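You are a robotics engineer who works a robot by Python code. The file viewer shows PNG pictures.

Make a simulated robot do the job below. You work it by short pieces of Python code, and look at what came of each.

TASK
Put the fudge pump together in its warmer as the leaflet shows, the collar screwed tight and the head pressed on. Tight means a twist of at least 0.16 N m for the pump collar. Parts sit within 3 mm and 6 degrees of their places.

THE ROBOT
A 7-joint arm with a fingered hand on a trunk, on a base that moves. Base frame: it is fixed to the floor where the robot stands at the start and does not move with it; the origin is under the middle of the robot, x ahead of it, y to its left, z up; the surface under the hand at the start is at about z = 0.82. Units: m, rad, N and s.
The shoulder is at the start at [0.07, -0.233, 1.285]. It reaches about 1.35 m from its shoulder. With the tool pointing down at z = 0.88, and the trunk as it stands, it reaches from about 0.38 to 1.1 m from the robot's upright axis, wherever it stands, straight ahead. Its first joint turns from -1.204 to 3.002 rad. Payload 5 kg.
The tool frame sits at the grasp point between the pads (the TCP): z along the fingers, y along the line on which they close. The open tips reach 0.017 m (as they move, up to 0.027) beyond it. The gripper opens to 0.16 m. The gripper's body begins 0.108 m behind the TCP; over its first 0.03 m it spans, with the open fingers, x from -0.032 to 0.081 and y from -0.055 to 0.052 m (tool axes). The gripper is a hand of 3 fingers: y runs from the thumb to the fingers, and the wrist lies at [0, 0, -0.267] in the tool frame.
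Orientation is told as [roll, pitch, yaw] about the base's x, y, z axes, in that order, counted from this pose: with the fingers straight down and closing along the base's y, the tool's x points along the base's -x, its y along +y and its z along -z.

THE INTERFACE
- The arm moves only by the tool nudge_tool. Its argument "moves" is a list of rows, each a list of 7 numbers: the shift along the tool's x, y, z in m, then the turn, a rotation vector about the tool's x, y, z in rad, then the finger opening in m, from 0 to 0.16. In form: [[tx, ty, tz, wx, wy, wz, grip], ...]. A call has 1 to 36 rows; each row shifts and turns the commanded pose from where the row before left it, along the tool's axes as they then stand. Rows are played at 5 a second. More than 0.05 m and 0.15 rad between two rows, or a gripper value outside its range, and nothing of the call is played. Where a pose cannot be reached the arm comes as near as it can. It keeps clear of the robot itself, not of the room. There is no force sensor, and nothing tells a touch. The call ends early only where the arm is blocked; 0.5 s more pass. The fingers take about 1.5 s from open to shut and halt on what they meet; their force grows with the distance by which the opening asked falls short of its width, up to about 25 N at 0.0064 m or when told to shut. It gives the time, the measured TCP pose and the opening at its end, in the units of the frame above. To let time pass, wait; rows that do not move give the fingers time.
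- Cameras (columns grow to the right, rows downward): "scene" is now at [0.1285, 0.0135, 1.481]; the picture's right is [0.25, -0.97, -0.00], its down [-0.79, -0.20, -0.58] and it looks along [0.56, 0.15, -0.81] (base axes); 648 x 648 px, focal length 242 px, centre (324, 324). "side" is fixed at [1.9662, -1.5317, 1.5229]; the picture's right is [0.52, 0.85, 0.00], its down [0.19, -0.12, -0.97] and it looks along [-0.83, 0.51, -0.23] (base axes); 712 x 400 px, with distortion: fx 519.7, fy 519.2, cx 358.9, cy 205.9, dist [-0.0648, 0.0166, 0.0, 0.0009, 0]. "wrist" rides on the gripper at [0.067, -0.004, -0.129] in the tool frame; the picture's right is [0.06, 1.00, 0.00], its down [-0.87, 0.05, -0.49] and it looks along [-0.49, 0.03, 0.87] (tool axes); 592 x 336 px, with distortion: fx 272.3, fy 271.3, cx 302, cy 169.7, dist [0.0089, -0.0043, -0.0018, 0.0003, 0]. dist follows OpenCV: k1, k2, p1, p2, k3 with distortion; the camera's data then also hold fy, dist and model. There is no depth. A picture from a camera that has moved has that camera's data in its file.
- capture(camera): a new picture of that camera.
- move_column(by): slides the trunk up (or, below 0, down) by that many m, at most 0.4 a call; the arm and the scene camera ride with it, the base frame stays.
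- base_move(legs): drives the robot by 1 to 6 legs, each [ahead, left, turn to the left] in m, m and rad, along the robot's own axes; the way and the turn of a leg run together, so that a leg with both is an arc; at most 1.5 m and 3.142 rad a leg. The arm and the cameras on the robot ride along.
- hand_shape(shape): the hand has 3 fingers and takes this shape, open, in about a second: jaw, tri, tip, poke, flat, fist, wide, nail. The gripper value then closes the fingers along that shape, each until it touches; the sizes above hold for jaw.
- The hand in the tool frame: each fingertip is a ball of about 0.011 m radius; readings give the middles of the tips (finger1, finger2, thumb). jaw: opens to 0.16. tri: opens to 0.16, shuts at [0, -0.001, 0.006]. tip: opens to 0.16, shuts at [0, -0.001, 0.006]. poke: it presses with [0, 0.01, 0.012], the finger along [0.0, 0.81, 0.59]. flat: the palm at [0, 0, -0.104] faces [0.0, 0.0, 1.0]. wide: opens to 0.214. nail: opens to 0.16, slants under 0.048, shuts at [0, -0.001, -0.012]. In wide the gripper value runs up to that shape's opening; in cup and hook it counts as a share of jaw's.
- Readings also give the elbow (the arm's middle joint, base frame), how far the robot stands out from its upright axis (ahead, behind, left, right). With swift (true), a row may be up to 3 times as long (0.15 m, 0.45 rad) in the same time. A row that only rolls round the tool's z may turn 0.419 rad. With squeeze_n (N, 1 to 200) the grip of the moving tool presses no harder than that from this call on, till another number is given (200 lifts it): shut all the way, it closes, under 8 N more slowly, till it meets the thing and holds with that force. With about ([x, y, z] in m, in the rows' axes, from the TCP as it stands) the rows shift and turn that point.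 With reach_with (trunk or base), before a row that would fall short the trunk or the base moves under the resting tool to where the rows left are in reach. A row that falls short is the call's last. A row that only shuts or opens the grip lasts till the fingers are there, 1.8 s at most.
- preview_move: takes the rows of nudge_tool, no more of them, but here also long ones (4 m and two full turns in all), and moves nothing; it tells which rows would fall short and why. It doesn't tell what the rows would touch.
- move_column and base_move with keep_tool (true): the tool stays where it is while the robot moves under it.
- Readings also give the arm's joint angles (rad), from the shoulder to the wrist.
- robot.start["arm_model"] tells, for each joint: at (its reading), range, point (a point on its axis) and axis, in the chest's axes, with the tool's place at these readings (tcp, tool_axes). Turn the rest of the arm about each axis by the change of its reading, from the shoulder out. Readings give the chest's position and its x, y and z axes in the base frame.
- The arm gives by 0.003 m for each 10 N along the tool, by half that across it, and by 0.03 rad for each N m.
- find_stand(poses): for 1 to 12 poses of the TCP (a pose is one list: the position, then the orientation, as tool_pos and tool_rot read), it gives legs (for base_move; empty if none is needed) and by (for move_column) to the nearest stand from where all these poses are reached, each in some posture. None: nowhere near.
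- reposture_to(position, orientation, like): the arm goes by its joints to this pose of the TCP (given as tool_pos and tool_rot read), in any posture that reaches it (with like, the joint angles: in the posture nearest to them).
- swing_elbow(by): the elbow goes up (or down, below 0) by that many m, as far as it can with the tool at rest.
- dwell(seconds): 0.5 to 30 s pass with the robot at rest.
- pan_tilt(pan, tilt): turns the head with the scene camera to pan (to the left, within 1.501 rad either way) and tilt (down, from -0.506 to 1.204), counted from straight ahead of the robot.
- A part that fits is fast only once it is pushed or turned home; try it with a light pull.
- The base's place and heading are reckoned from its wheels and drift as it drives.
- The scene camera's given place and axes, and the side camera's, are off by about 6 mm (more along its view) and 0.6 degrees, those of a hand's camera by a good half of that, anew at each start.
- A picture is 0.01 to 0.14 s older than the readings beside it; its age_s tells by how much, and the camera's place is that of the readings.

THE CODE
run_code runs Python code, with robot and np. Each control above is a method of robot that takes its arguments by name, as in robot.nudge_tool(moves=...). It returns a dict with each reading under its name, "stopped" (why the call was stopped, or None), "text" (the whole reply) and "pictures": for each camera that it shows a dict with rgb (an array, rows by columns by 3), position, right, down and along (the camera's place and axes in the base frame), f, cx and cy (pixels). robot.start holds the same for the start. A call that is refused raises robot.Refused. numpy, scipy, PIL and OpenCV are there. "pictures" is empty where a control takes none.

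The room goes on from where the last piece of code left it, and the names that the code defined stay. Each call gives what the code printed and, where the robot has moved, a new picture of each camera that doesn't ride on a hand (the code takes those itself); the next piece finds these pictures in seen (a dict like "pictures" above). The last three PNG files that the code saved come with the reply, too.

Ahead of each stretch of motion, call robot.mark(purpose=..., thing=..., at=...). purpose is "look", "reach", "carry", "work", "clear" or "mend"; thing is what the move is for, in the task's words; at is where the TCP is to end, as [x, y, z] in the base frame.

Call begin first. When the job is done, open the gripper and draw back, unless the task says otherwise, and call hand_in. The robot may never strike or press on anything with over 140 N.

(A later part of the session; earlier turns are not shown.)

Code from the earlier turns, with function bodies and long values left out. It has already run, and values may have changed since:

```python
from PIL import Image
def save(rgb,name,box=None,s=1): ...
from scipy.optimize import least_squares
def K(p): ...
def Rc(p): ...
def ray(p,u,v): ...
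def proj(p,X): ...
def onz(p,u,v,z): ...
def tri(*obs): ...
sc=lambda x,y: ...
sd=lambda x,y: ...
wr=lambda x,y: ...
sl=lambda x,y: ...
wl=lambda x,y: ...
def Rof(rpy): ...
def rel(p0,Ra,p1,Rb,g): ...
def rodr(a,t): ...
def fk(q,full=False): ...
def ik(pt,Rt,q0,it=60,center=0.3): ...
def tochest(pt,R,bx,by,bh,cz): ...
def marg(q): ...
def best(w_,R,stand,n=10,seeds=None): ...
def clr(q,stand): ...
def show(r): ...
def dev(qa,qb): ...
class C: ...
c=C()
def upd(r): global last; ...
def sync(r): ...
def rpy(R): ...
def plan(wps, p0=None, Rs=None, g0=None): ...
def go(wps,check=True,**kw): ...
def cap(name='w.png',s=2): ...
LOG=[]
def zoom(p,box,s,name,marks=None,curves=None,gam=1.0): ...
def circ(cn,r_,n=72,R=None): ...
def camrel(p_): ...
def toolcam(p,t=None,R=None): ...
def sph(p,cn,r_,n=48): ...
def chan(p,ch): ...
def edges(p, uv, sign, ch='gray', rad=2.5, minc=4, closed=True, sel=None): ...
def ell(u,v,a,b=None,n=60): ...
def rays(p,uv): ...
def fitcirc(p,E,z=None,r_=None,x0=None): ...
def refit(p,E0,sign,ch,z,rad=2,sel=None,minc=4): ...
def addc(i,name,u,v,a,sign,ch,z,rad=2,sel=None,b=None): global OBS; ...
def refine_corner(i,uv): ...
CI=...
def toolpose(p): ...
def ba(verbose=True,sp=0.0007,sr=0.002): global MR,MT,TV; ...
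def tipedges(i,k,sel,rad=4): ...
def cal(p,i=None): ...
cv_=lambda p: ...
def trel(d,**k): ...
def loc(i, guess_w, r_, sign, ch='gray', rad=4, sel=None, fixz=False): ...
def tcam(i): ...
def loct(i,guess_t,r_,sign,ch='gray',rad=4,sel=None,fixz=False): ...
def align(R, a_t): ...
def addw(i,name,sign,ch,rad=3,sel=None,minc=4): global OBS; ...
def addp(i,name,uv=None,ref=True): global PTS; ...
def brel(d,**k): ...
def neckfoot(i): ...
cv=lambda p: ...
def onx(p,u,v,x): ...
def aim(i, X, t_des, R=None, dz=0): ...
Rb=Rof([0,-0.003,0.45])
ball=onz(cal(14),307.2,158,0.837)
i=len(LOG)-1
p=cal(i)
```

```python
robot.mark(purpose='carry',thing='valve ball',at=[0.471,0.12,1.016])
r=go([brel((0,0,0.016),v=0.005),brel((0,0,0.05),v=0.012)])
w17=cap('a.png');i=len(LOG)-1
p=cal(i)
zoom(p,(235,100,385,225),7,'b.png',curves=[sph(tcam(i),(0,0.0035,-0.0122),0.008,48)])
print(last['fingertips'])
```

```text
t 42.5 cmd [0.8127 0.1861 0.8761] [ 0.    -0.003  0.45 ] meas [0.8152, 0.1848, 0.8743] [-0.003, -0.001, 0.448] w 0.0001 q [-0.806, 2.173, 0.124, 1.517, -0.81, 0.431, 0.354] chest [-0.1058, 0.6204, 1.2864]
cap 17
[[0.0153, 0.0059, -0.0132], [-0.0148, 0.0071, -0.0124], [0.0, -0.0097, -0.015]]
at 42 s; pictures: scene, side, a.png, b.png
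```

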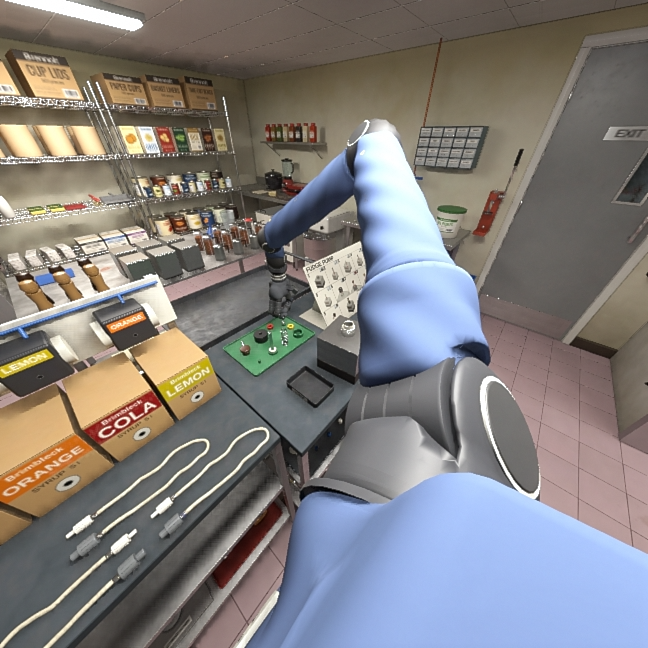

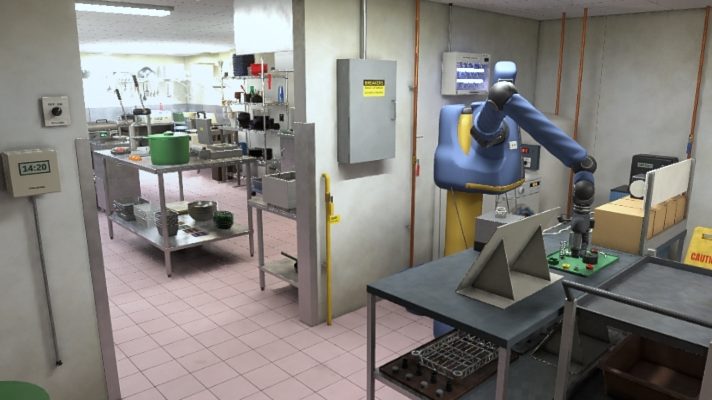

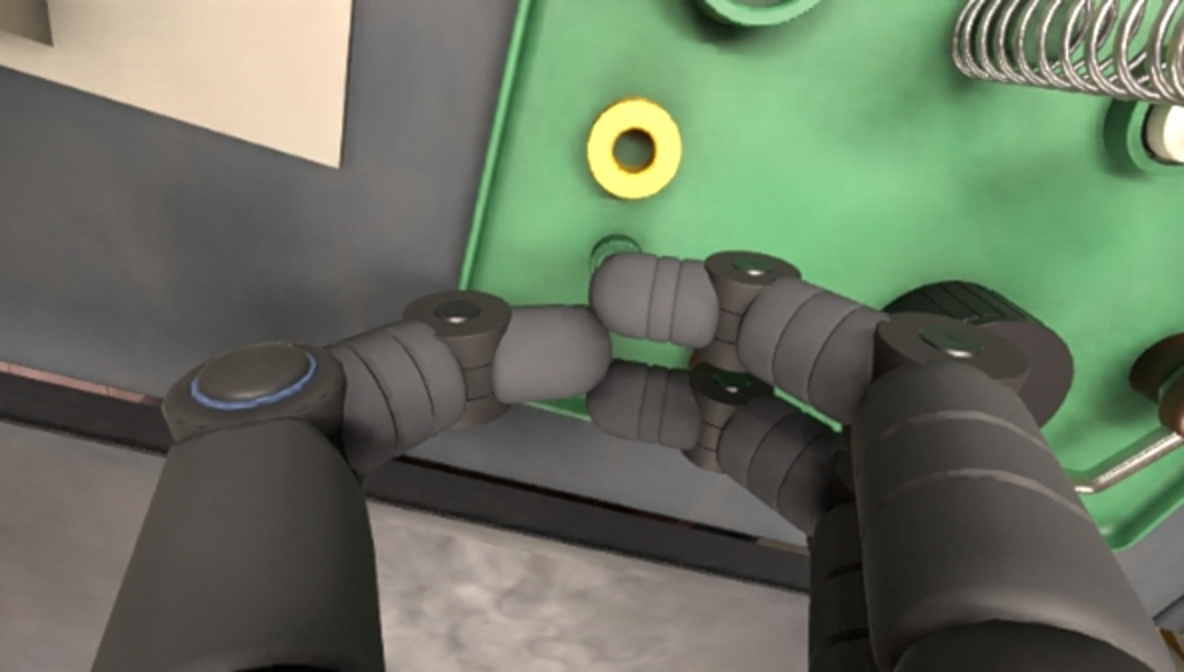

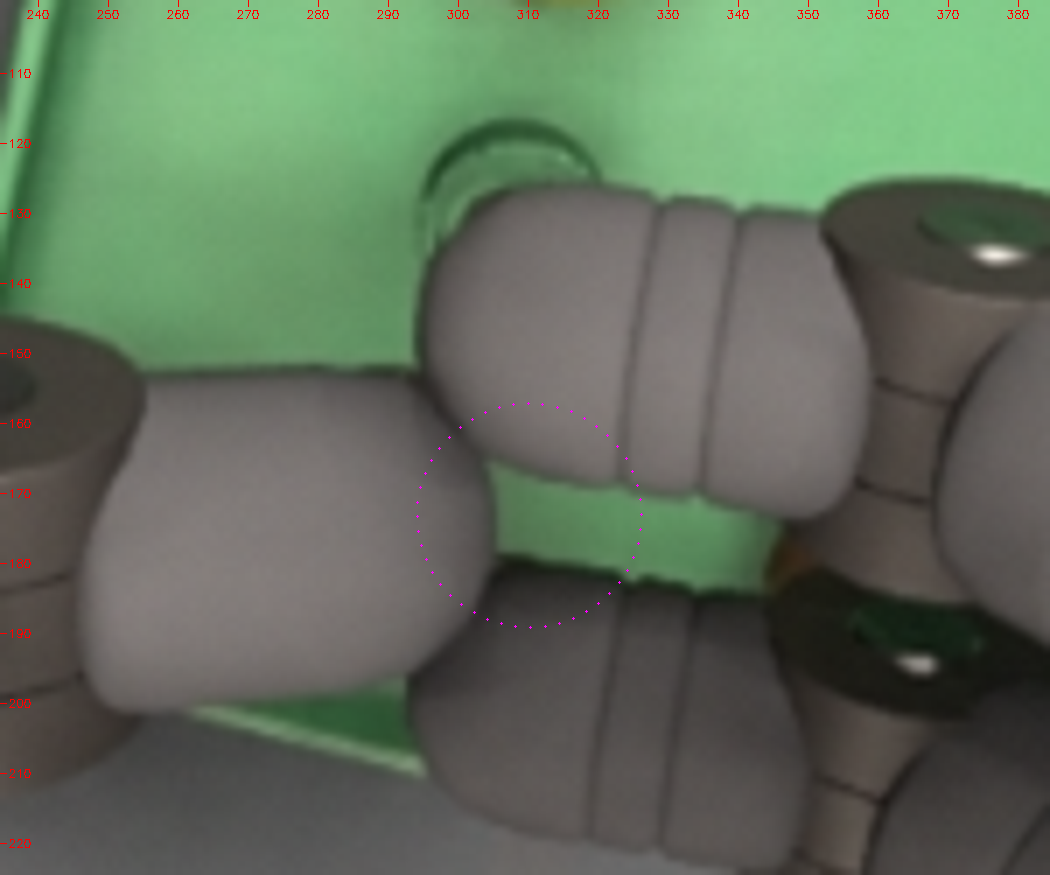

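```python
save(seen['side']['rgb'],'a.png',(540,235,630,290),14)
save(seen['scene']['rgb'],'b.png',(215,305,325,385),11)
zoom(cal(17),(285,108,335,150),20,'c.png',curves=[sph(cal(17),ball,0.008,24)])
print(proj(seen['side'],ball),proj(seen['scene'],ball))
```

```text
[581.4453 268.2013] [283.0698 323.8364]
at 42 s; pictures: a.png, b.png, c.png
```

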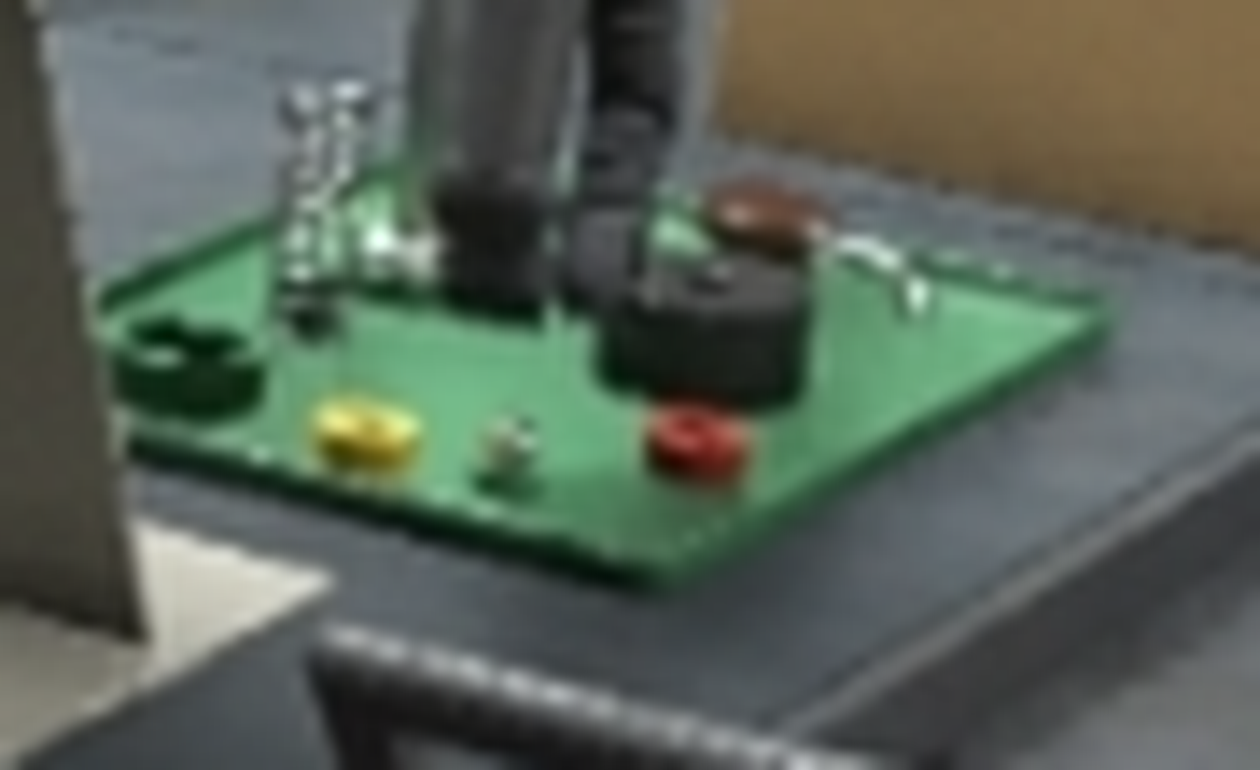

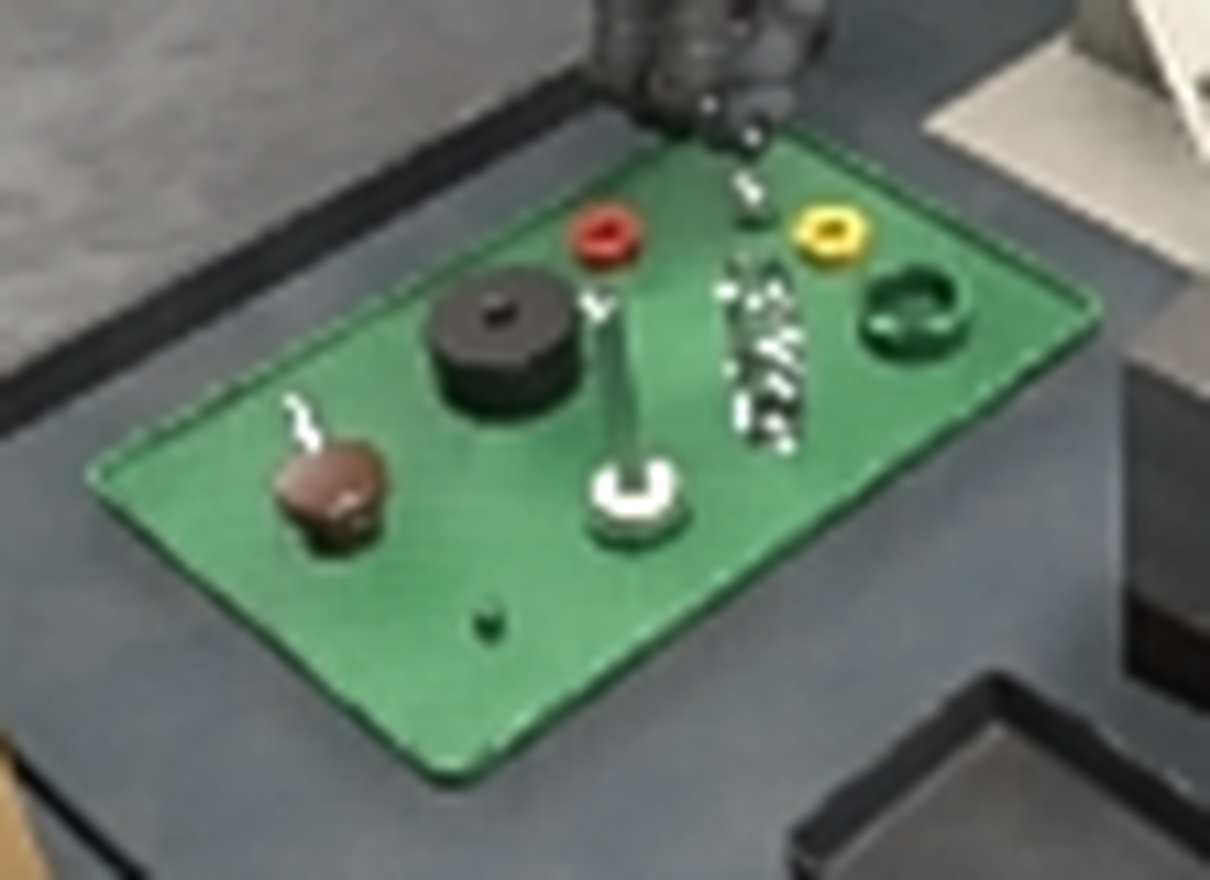

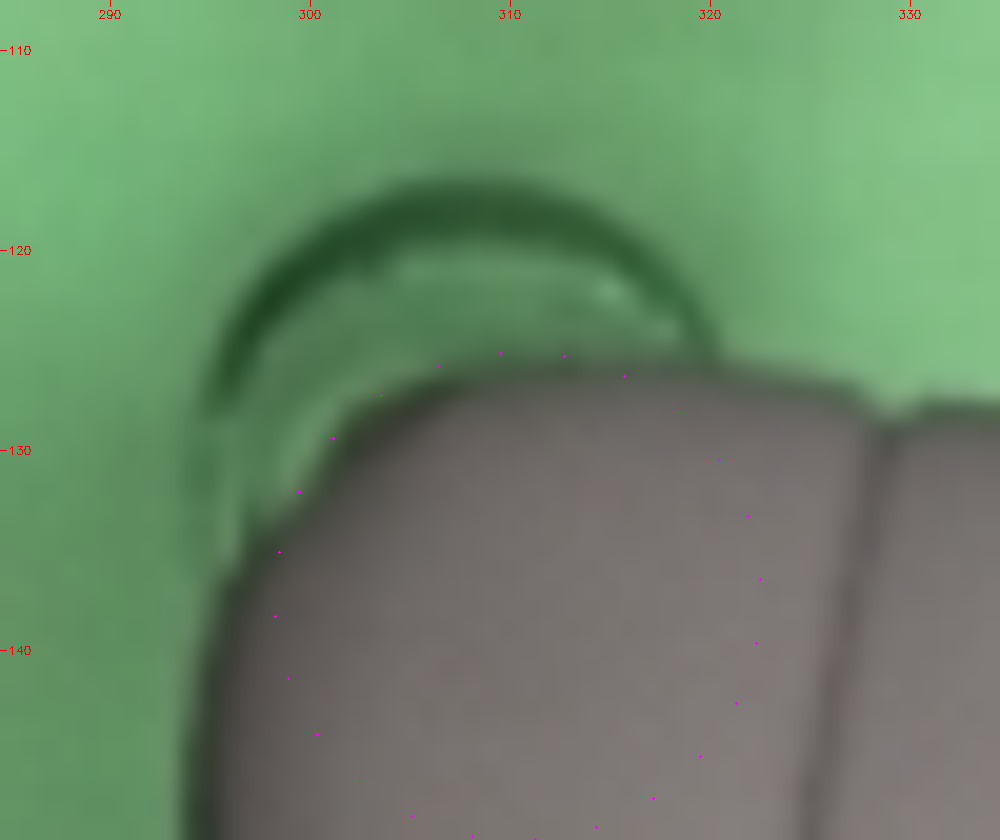

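```python
zoom(cal(15),(285,138,335,194),18,'a.png',gam=1.0)
a=chan(LOG[15],'rg');b=chan(LOG[15],'b')
im=np.clip((a[138:194,285:335]+70)*3,0,255).astype(np.uint8)
Image.fromarray(im).resize((900,1008),Image.BICUBIC).save('b.png')
g=chan(LOG[15],'g')
print('col309',np.round(g[141:160,307:311].mean(1)))
print('col309 rg',np.round(a[152:192,308:311].mean(1)))
print('row172 g',np.round(g[171:174,288:330].mean(0)))
print('row163 g',np.round(g[162:165,286:331].mean(0)))
```

```text
col309 [132. 129. 126. 120.  91.  79.  80.  81.  79.  98. 148. 138. 123. 122.
 121. 122. 135. 151. 160.]
col309 rg [-46. -44. -42. -40. -37. -33. -26. -18.  -9.   1.  11.  17.  20.  18.
   2.   4.  14.  14.   2.   0.   0.   0.   0.   6.  13.  14.  14.  15.
  14.   9.   4.   4.   9.   7.  -1. -17. -33. -42. -43. -42.]
row172 g [137. 134. 132. 124. 115. 136. 153. 157. 152. 146. 139. 136. 137. 143.
 152. 164. 187. 231. 255. 255. 255. 255. 255. 255. 255. 248. 229. 173.
 130. 112. 104. 100.  99. 102. 103. 102. 107. 123. 126. 125. 125. 123.]
row163 g [144. 138. 134. 130. 117.  97. 112. 117. 117. 124. 136. 148. 155. 157.
 158. 161. 163. 167. 171. 174. 178. 180. 181. 179. 176. 171. 166. 161.
 154. 147. 139. 130. 118. 105.  93.  91.  98. 106. 108. 102. 104. 111.
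 114. 114. 112.]
at 42 s; pictures: a.png, b.png
```

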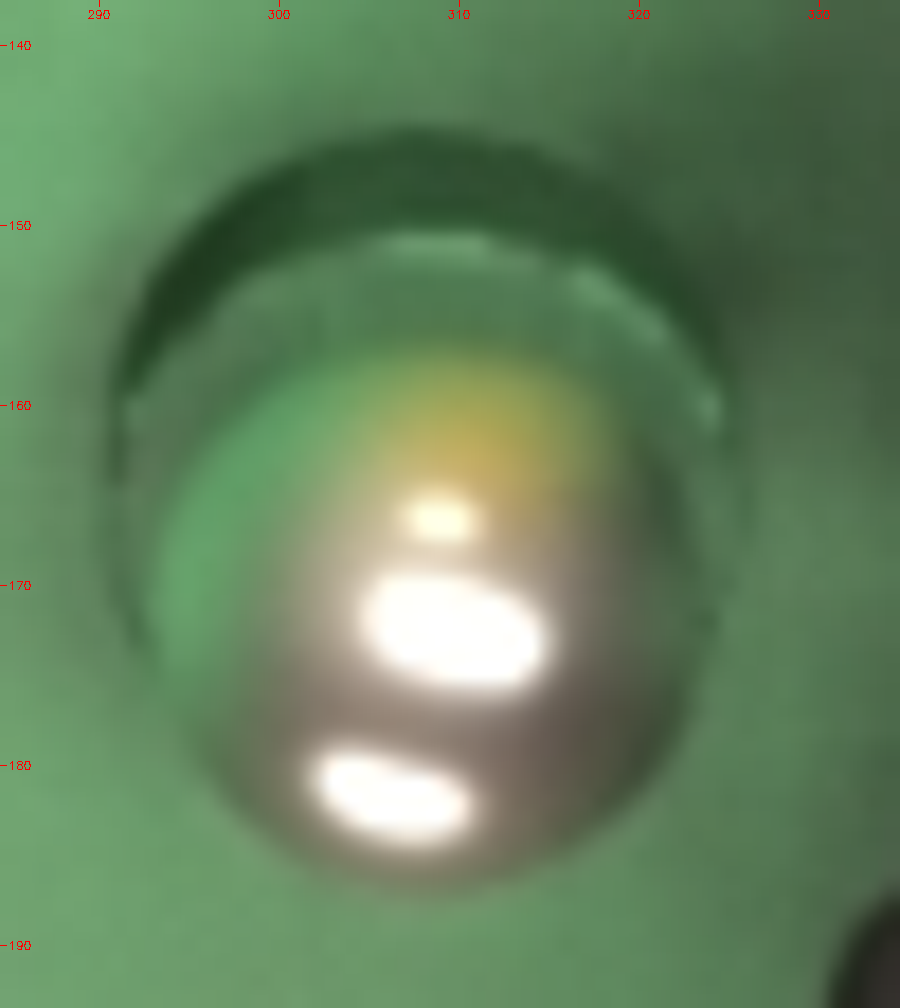

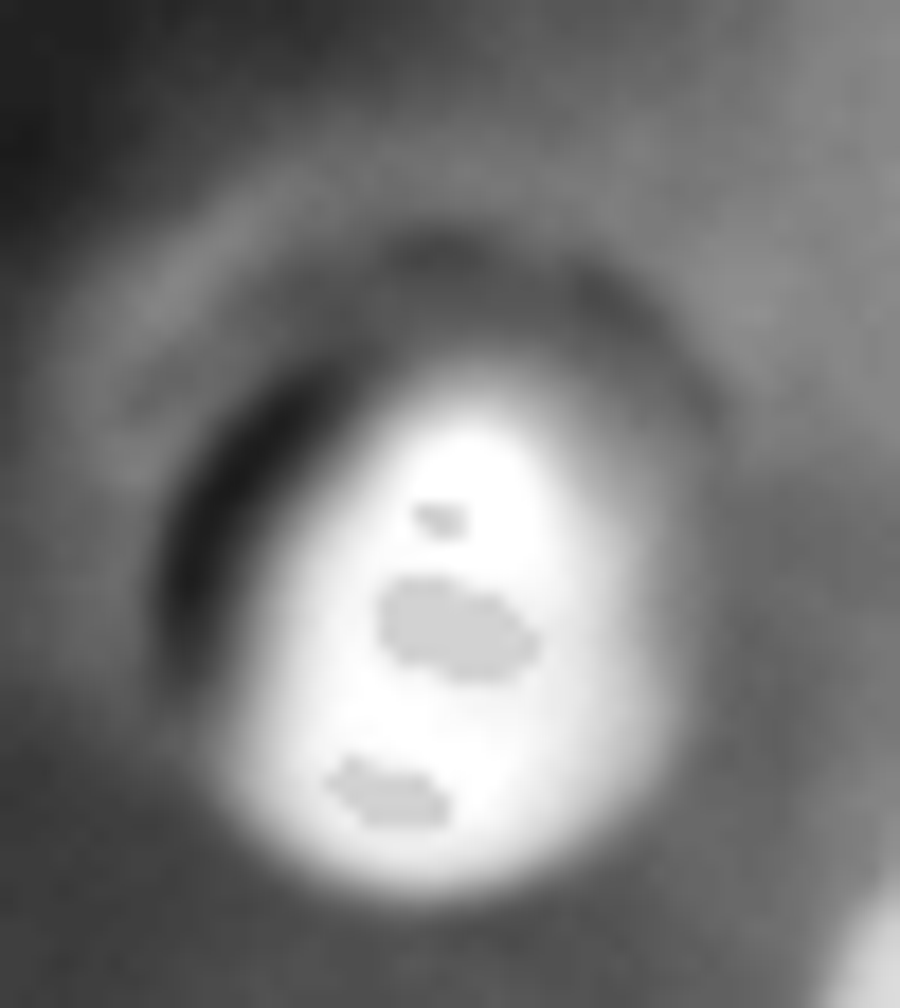

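```python
p=cal(15)
Ebot=np.array([(308,144.6),(300,146.9),(294,152),(291,158),(316,146.3),(321,150.2)])
Etop=np.array([(308.5,149.9),(300,152),(294,157),(290.5,165),(317,151.6),(322.5,156),(326.3,165)])
Eball=np.array([(292.9,172),(309,156.4),(324.3,171.5),(308.5,187.3),(297.5,182.6),(319.8,182.6),(298,160.6)])
def f(x):
    X,Y,rh,h,rb,zb=x;o=np.array(p['position']);res=[]
    for E,z in((Ebot,0.825),(Etop,0.825+h)):
        D=rays(p,E)@Rc(p).T;Q=o+D*((z-o[2])/D[:,2])[:,None];res+=list(np.hypot(Q[:,0]-X,Q[:,1]-Y)-rh)
    D=rays(p,Eball)@Rc(p).T;D/=np.linalg.norm(D,axis=1)[:,None]
    res+=list(np.linalg.norm(np.cross(np.array([X,Y,0.825+zb])-o,D),axis=1)-rb)
    return np.array(res)*1000
s=least_squares(f,[0.813,0.189,0.009,0.007,0.008,0.012],x_scale=0.001);print(s.x,np.round(s.fun,2))
print(p['tR'].T@(np.array([s.x[0],s.x[1],0.825+s.x[5]])-p['tp']))
```

```text
[0.813  0.1889 0.0094 0.0064 0.0079 0.0124] [ 0.14 -0.07 -0.13  0.11  0.07 -0.15  0.05 -0.04 -0.15  0.06  0.11 -0.04
  0.03  0.1  -0.04  0.03 -0.02 -0.01 -0.03 -0.02]
[-0.0003  0.0028 -0.0104]
at 42 s; pictures: none, as the robot has not moved
```

```python
ball=np.array([0.8135,0.1893,0.8374])
robot.mark(purpose='mend',thing='valve ball',at=[0.815,0.186,0.844])
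r=go([brel((0,0,0.02),g=0.03,n=1)])
r=robot.hand_shape(shape='jaw');upd(r);c.g=0.16
tg=LOG[16]['cp']+[0,0,0.0178+0.012]+c.R@np.array([0,0.0003,0])
r=go([dict(g=0.09,n=2),dict(p=tg+[0,0,0.015],g=0.03,n=3),dict(p=tg,n=2)])
w18=cap('a.png');i=len(LOG)-1
p=cal(i);addw(i,'yel',-1,'r')
zoom(p,(235,100,385,225),7,'b.png',curves=[sph(p,ball,0.008,24),proj(p,circ((ball[0],ball[1],0.825),0.0094,24))])
print(p['tR'].T@(ball-p['tp']),p['tp'],last['fingertips'])
```

```text
t 43.2 cmd [0.8127 0.1861 0.8961] [ 0.    -0.003  0.45 ] meas [0.8144, 0.1839, 0.8947] [-0.003, -0.001, 0.448] w 0.0196 q [-0.768, 2.176, 0.112, 1.525, -0.831, 0.443, 0.349] chest [-0.1067, 0.6209, 1.2853]
t 48.1 cmd [0.8125 0.1864 0.8559] [ 0.    -0.003  0.45 ] meas [0.8166, 0.1859, 0.8557] [-0.003, 0.0, 0.448] w 0.0309 q [-0.848, 2.173, 0.138, 1.506, -0.785, 0.421, 0.363] chest [-0.1048, 0.6211, 1.2859]
cap 18
18 yel [0.7786 0.1743 0.8355 0.0142] 0.09 72
[0.001  0.0039 0.018 ] [0.8161 0.1862 0.8554] [[0.0153, 0.0258, 0.0067], [-0.0154, 0.0246, 0.0065], [-0.0001, -0.0266, 0.004]]
at 48 s; pictures: scene, side, a.png, b.png
```

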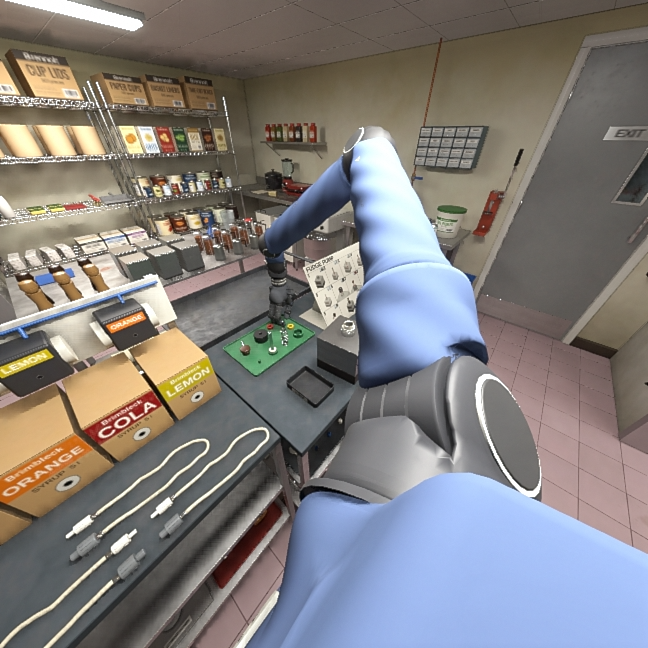

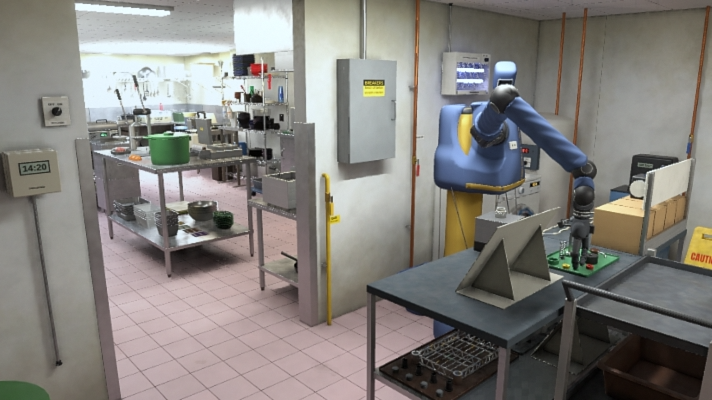

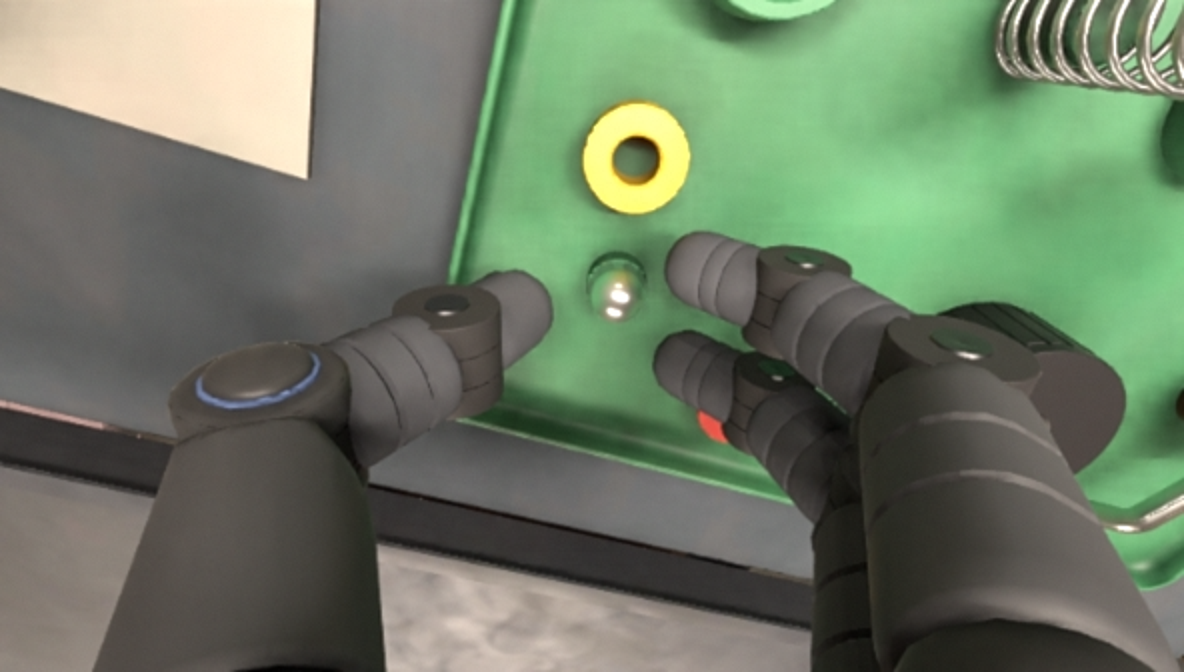

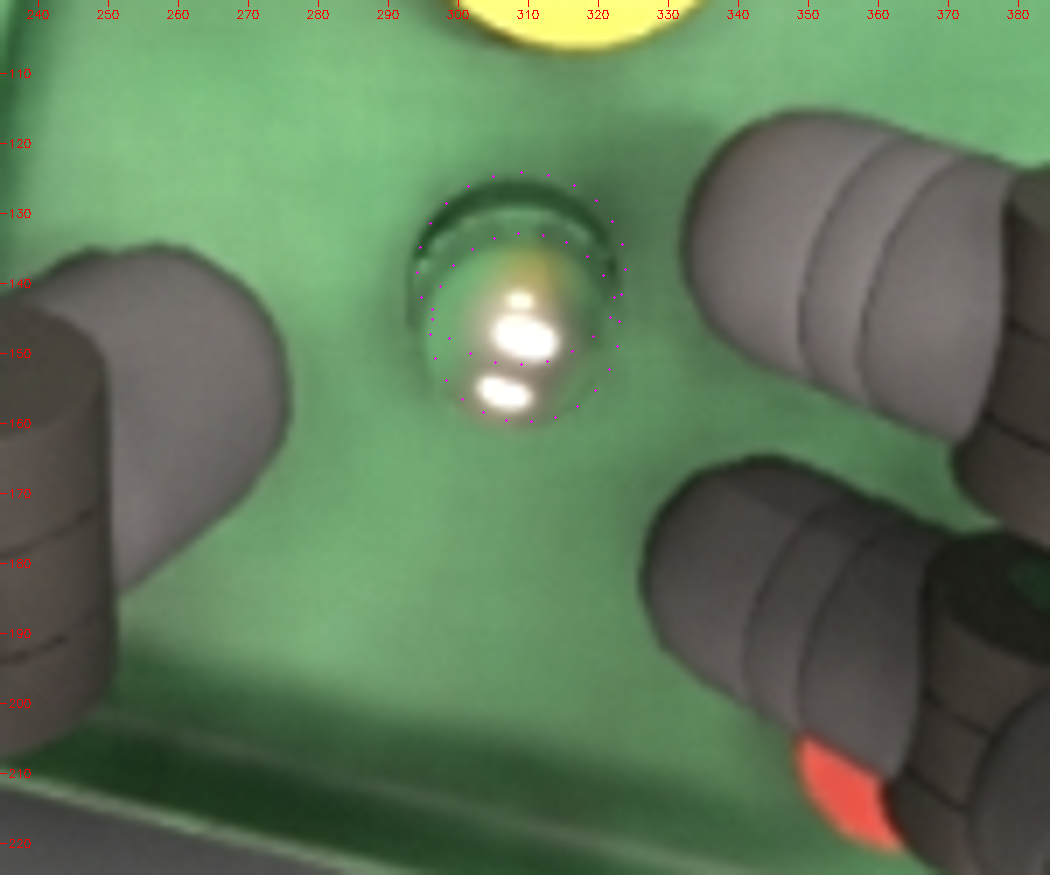

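```python
r=go([trel((0.0002,-0.0008,0.0113),n=3),dict(n=1)])
w19=cap(None);i=len(LOG)-1
p=cal(i);addw(i,'yel',-1,'r')
zoom(p,(235,100,385,225),7,'b.png',curves=[sph(tcam(i),(0,0.004,0.0068),0.008,48)])
print(p['tR'].T@(ball-p['tp']),p['tp'],last['fingertips'])
E,cc=loc(i,CI['yel'][:3],0.0142,-1,'r')
```

```text
t 49.3 cmd [0.8127 0.1856 0.8446] [ 0.    -0.003  0.45 ] meas [0.8143, 0.1836, 0.8436] [-0.003, 0.0, 0.448] w 0.0305 q [-0.867, 2.169, 0.143, 1.503, -0.773, 0.414, 0.365] chest [-0.1046, 0.6211, 1.2859]
cap 19
19 yel [0.7778 0.1724 0.8355 0.0142] 0.08 71
[-0.0016  0.006   0.0058] [0.8147 0.1833 0.8432] [[0.0151, 0.026, 0.0075], [-0.0149, 0.0264, 0.0077], [-0.0006, -0.028, 0.0047]]
base [0.7782 0.1728 0.8332 0.0142] tool [0.0374 0.0064 0.01  ] sd 0.08 71
at 49 s; pictures: scene, side, b.png
```

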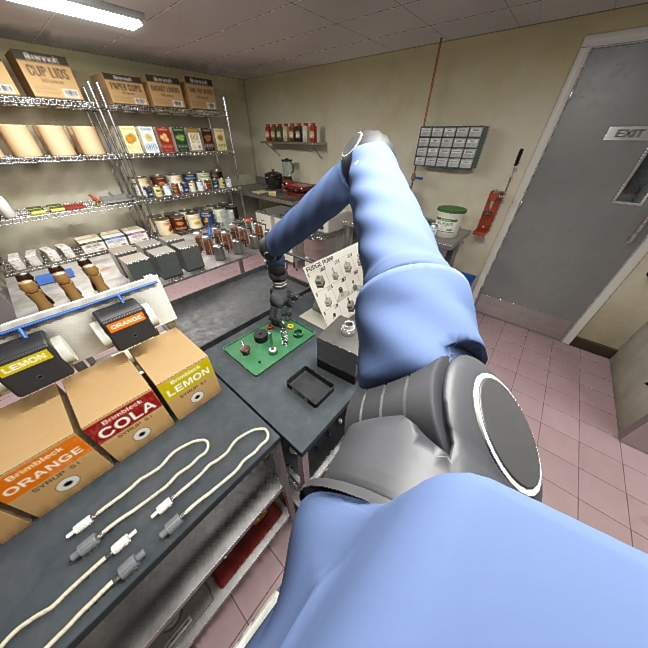

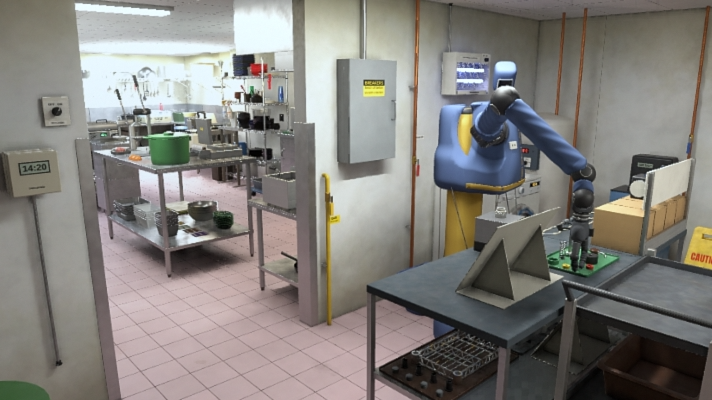

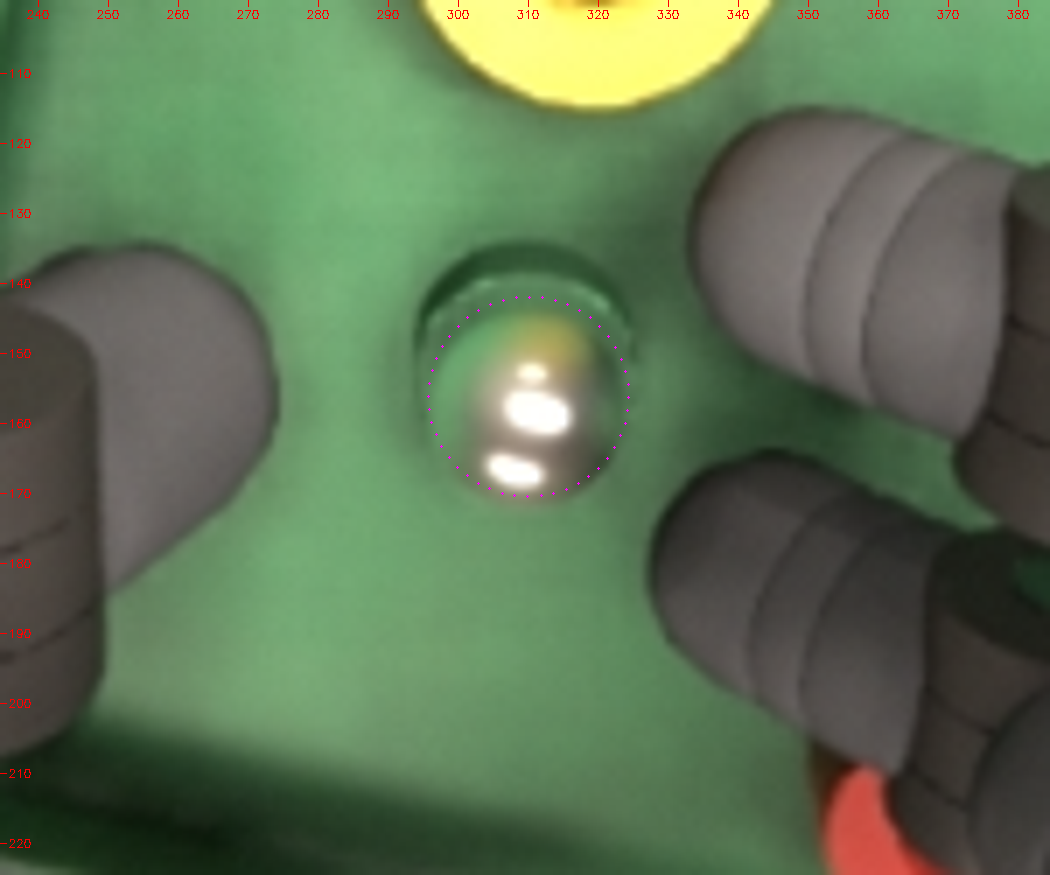

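```python
r=go([dict(g=0.0,n=1)],squeeze_n=5)
w20=cap(None);i=len(LOG)-1;print(last['fingertips'])
zoom(LOG[i],(255,105,365,205),8,'a.png',curves=[sph(tcam(i),(0,0.004,0.0068),0.008,48)])
```

```text
t 50.8 cmd [0.8127 0.1856 0.8446] [ 0.    -0.003  0.45 ] meas [0.8142, 0.1837, 0.8437] [-0.003, 0.0, 0.448] w 0.002 q [-0.867, 2.169, 0.143, 1.503, -0.773, 0.414, 0.365] chest [-0.1047, 0.6212, 1.2859]
cap 20
[[0.0151, 0.0112, 0.0067], [-0.0152, 0.0131, 0.0078], [0.0004, -0.0142, 0.0048]]
at 51 s; pictures: scene, side, a.png
```

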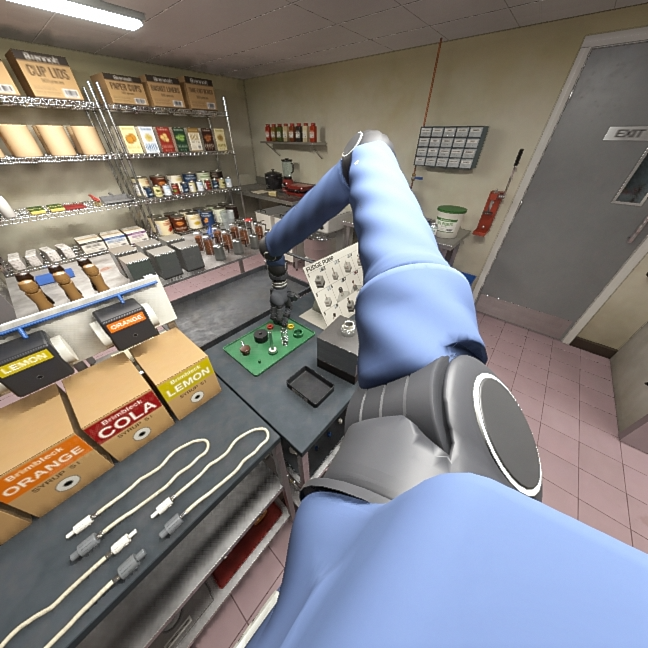

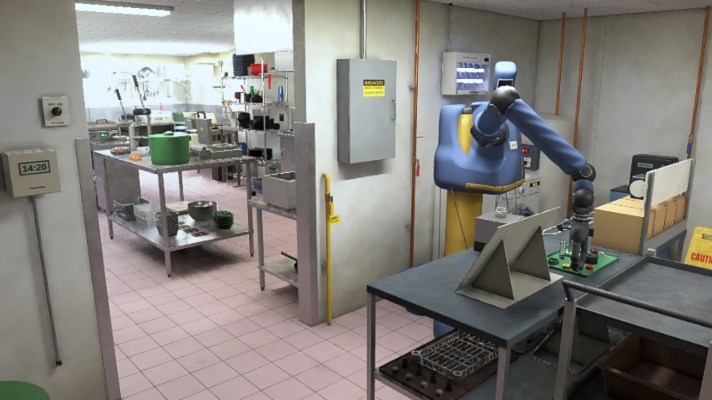

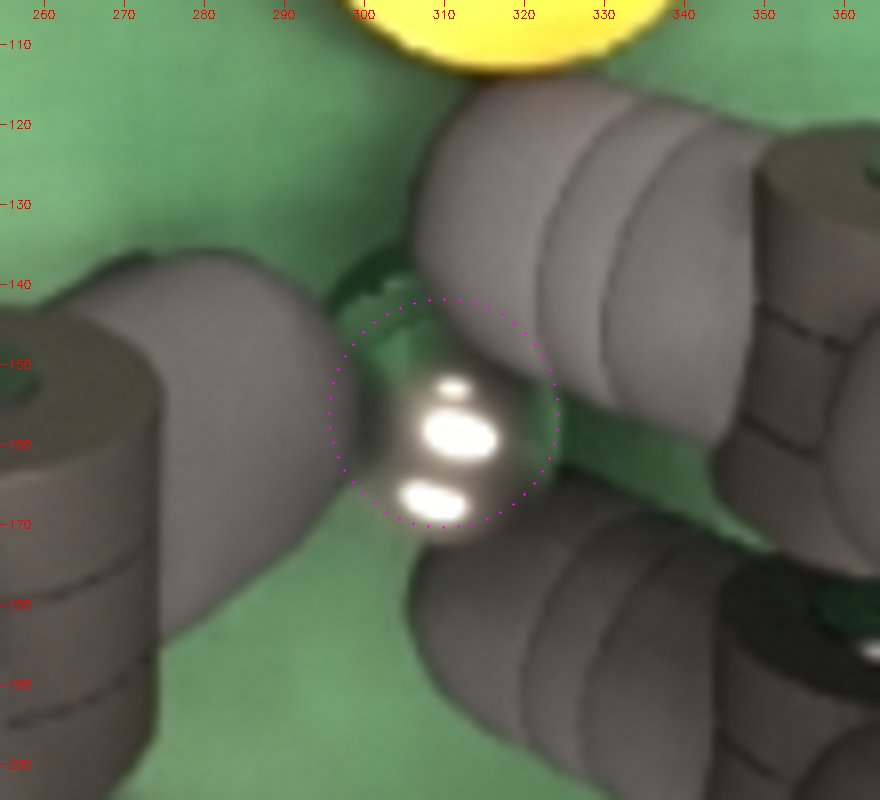

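```python
robot.mark(purpose='carry',thing='valve ball',at=[0.471,0.12,1.03])
r=go([brel((0,0,0.006),n=4)])
w21=cap(None);i=len(LOG)-1;print(last['fingertips'])
zoom(LOG[i],(255,105,365,205),8,'a.png',curves=[sph(tcam(i),(0,0.004,0.0068),0.008,48)])
```

```text
t 51.9 cmd [0.8127 0.1856 0.8506] [ 0.    -0.003  0.45 ] meas [0.8153, 0.1853, 0.8488] [-0.003, 0.0, 0.448] w 0.0016 q [-0.857, 2.169, 0.14, 1.506, -0.778, 0.415, 0.365] chest [-0.1047, 0.6211, 1.2859]
cap 21
[[0.0151, 0.0112, 0.0067], [-0.0149, 0.0122, 0.0069], [0.0, -0.013, 0.0056]]
at 52 s; pictures: scene, side, a.png
```

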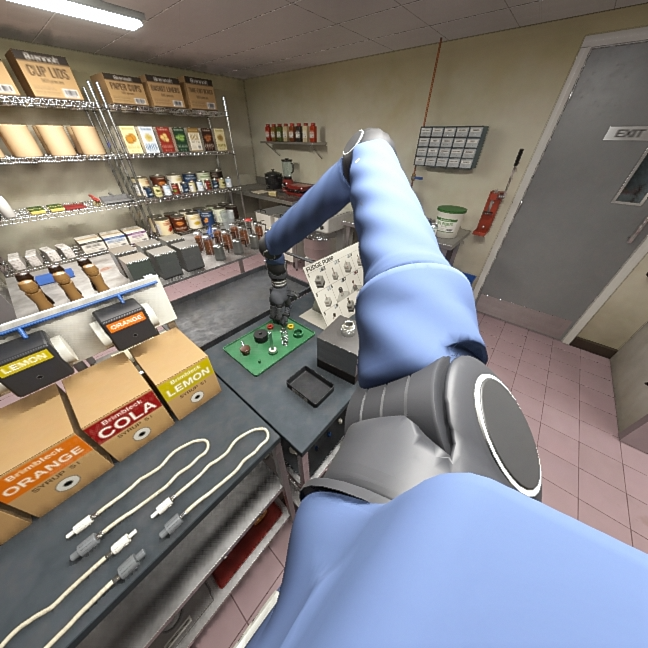

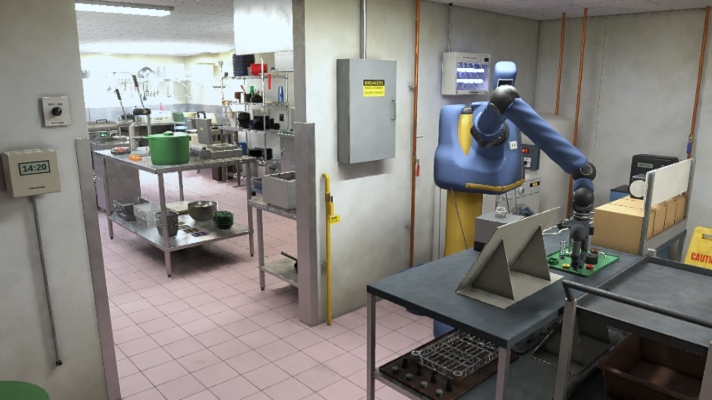

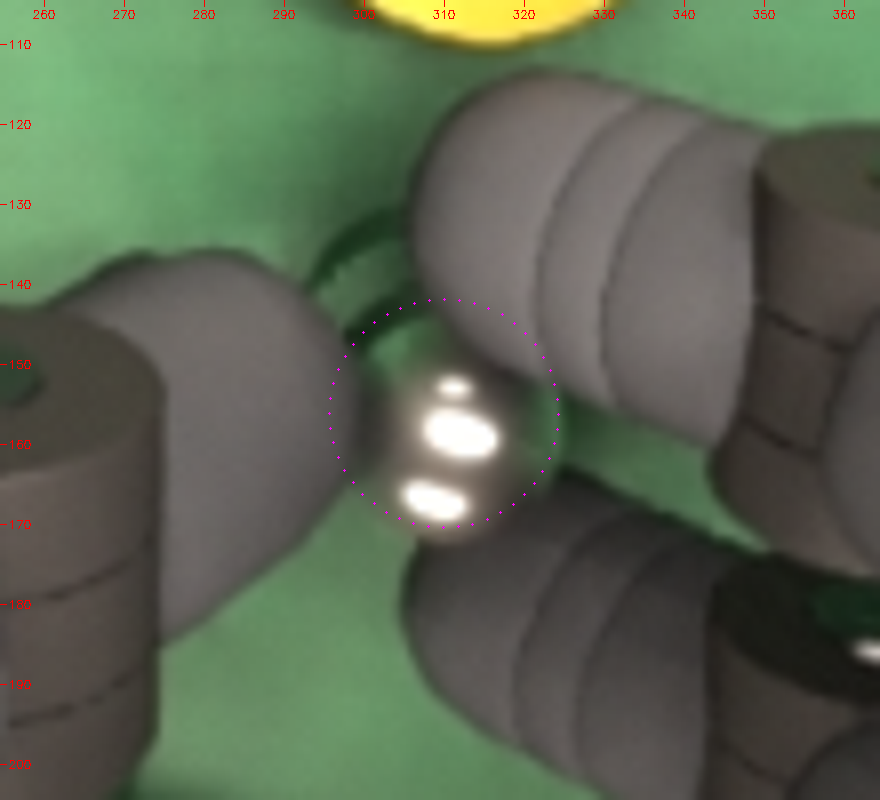

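```python
r=go([brel((0,0,0.008),n=2),brel((-0.005,0,0.035),n=3)])
w22=cap(None);i=len(LOG)-1;print(last['fingertips'])
zoom(LOG[i],(255,105,365,205),8,'a.png',curves=[sph(tcam(i),(0,0.004,0.0068),0.008,48)])
```

```text
t 53.4 cmd [0.8077 0.1856 0.8856] [ 0.    -0.003  0.45 ] meas [0.8099, 0.1847, 0.8827] [-0.003, -0.001, 0.448] w 0.0016 q [-0.778, 2.169, 0.113, 1.536, -0.82, 0.428, 0.356] chest [-0.105, 0.6212, 1.2859]
cap 22
[[0.0151, 0.0112, 0.0067], [-0.0149, 0.0122, 0.0069], [0.0, -0.013, 0.0056]]
at 53 s; pictures: scene, side, a.png
```

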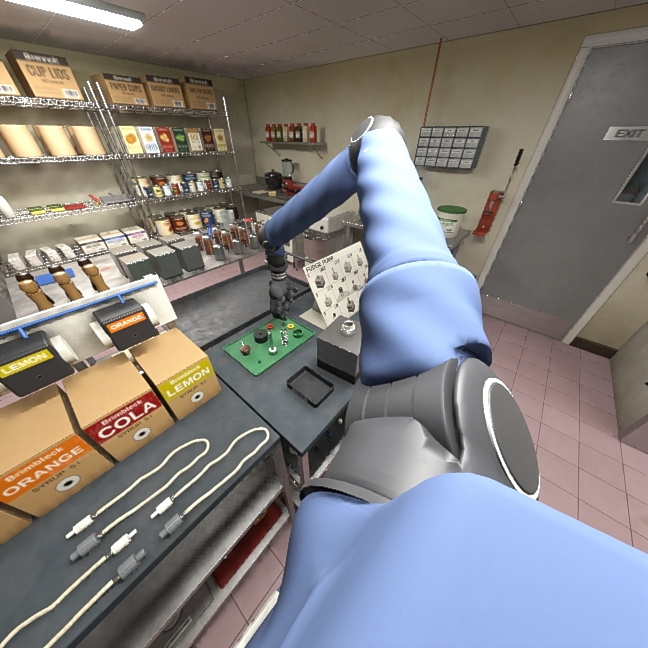

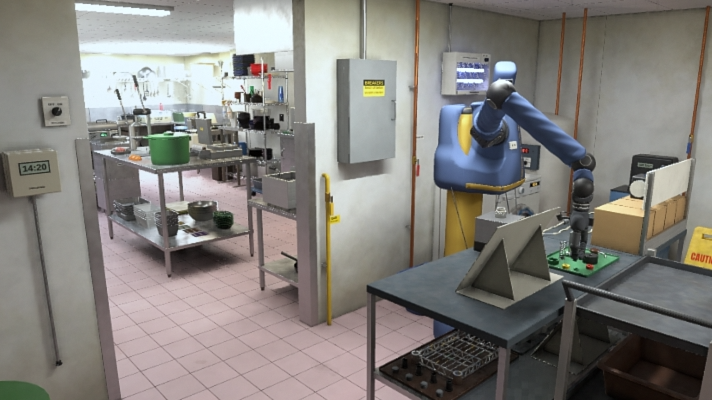

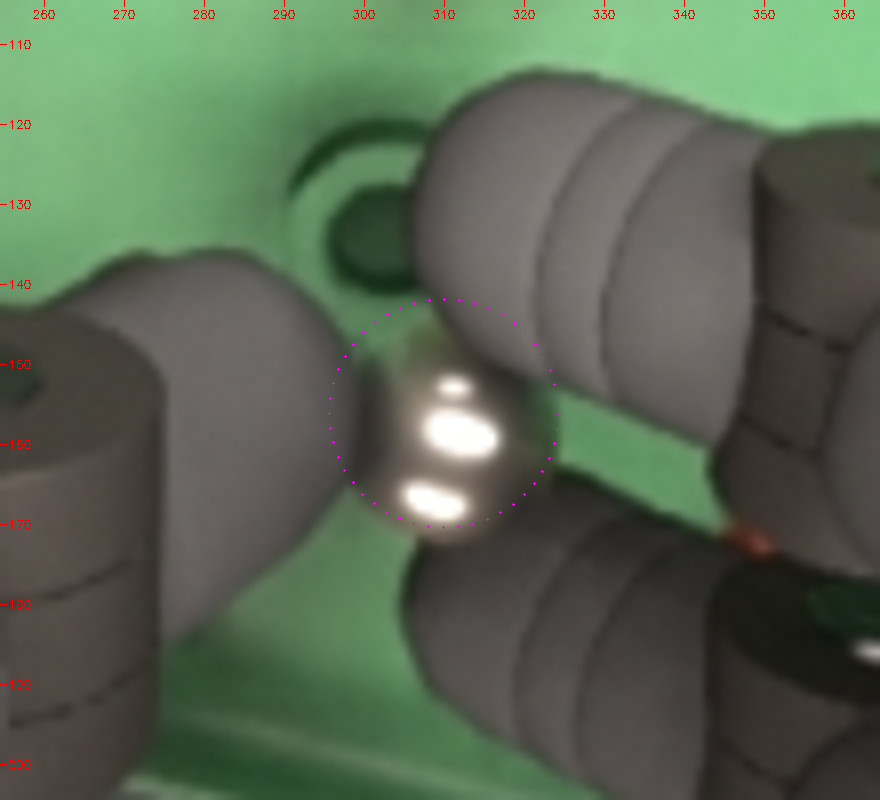

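```python
Rb=Rof([0,0,0.3]);cyl=np.array([0.471,0.1198,1.011])
bt=np.array([-0.0007,0.0042,0.0068])
tg=cyl-Rb@bt+[0,0,0.024]+[-0.002,0.0005,0.001]
r=go([dict(p=(0.79,0.195,0.94),v=0.025),dict(p=(0.72,0.19,1.02),v=0.035),dict(p=(0.58,0.155,1.06),R=Rb,v=0.04),dict(p=tg+[0.02,0.005,0.008],v=0.03),dict(p=tg,n=2)])
w23=cap('a.png');i=len(LOG)-1;p=cal(i)
zoom(p,(255,105,365,205),8,'b.png',curves=[sph(tcam(i),bt,0.008,48),proj(p,circ(cyl,0.014))])
print('cyl-ball',cyl-(p['tp']+p['tR']@bt))
```

```text
t 57.2 cmd [0.4696 0.1161 1.0428] [0.  0.  0.3] meas [0.4721, 0.1149, 1.0401] [0.002, 0.0, 0.302] w 0.0017 q [0.403, 2.255, -0.744, 2.238, -0.998, 0.34, 0.466] chest [-0.1088, 0.6205, 1.2839]
cap 23
cyl-ball [ 0.0003  0.0009 -0.0218]
at 57 s; pictures: scene, side, a.png, b.png
```

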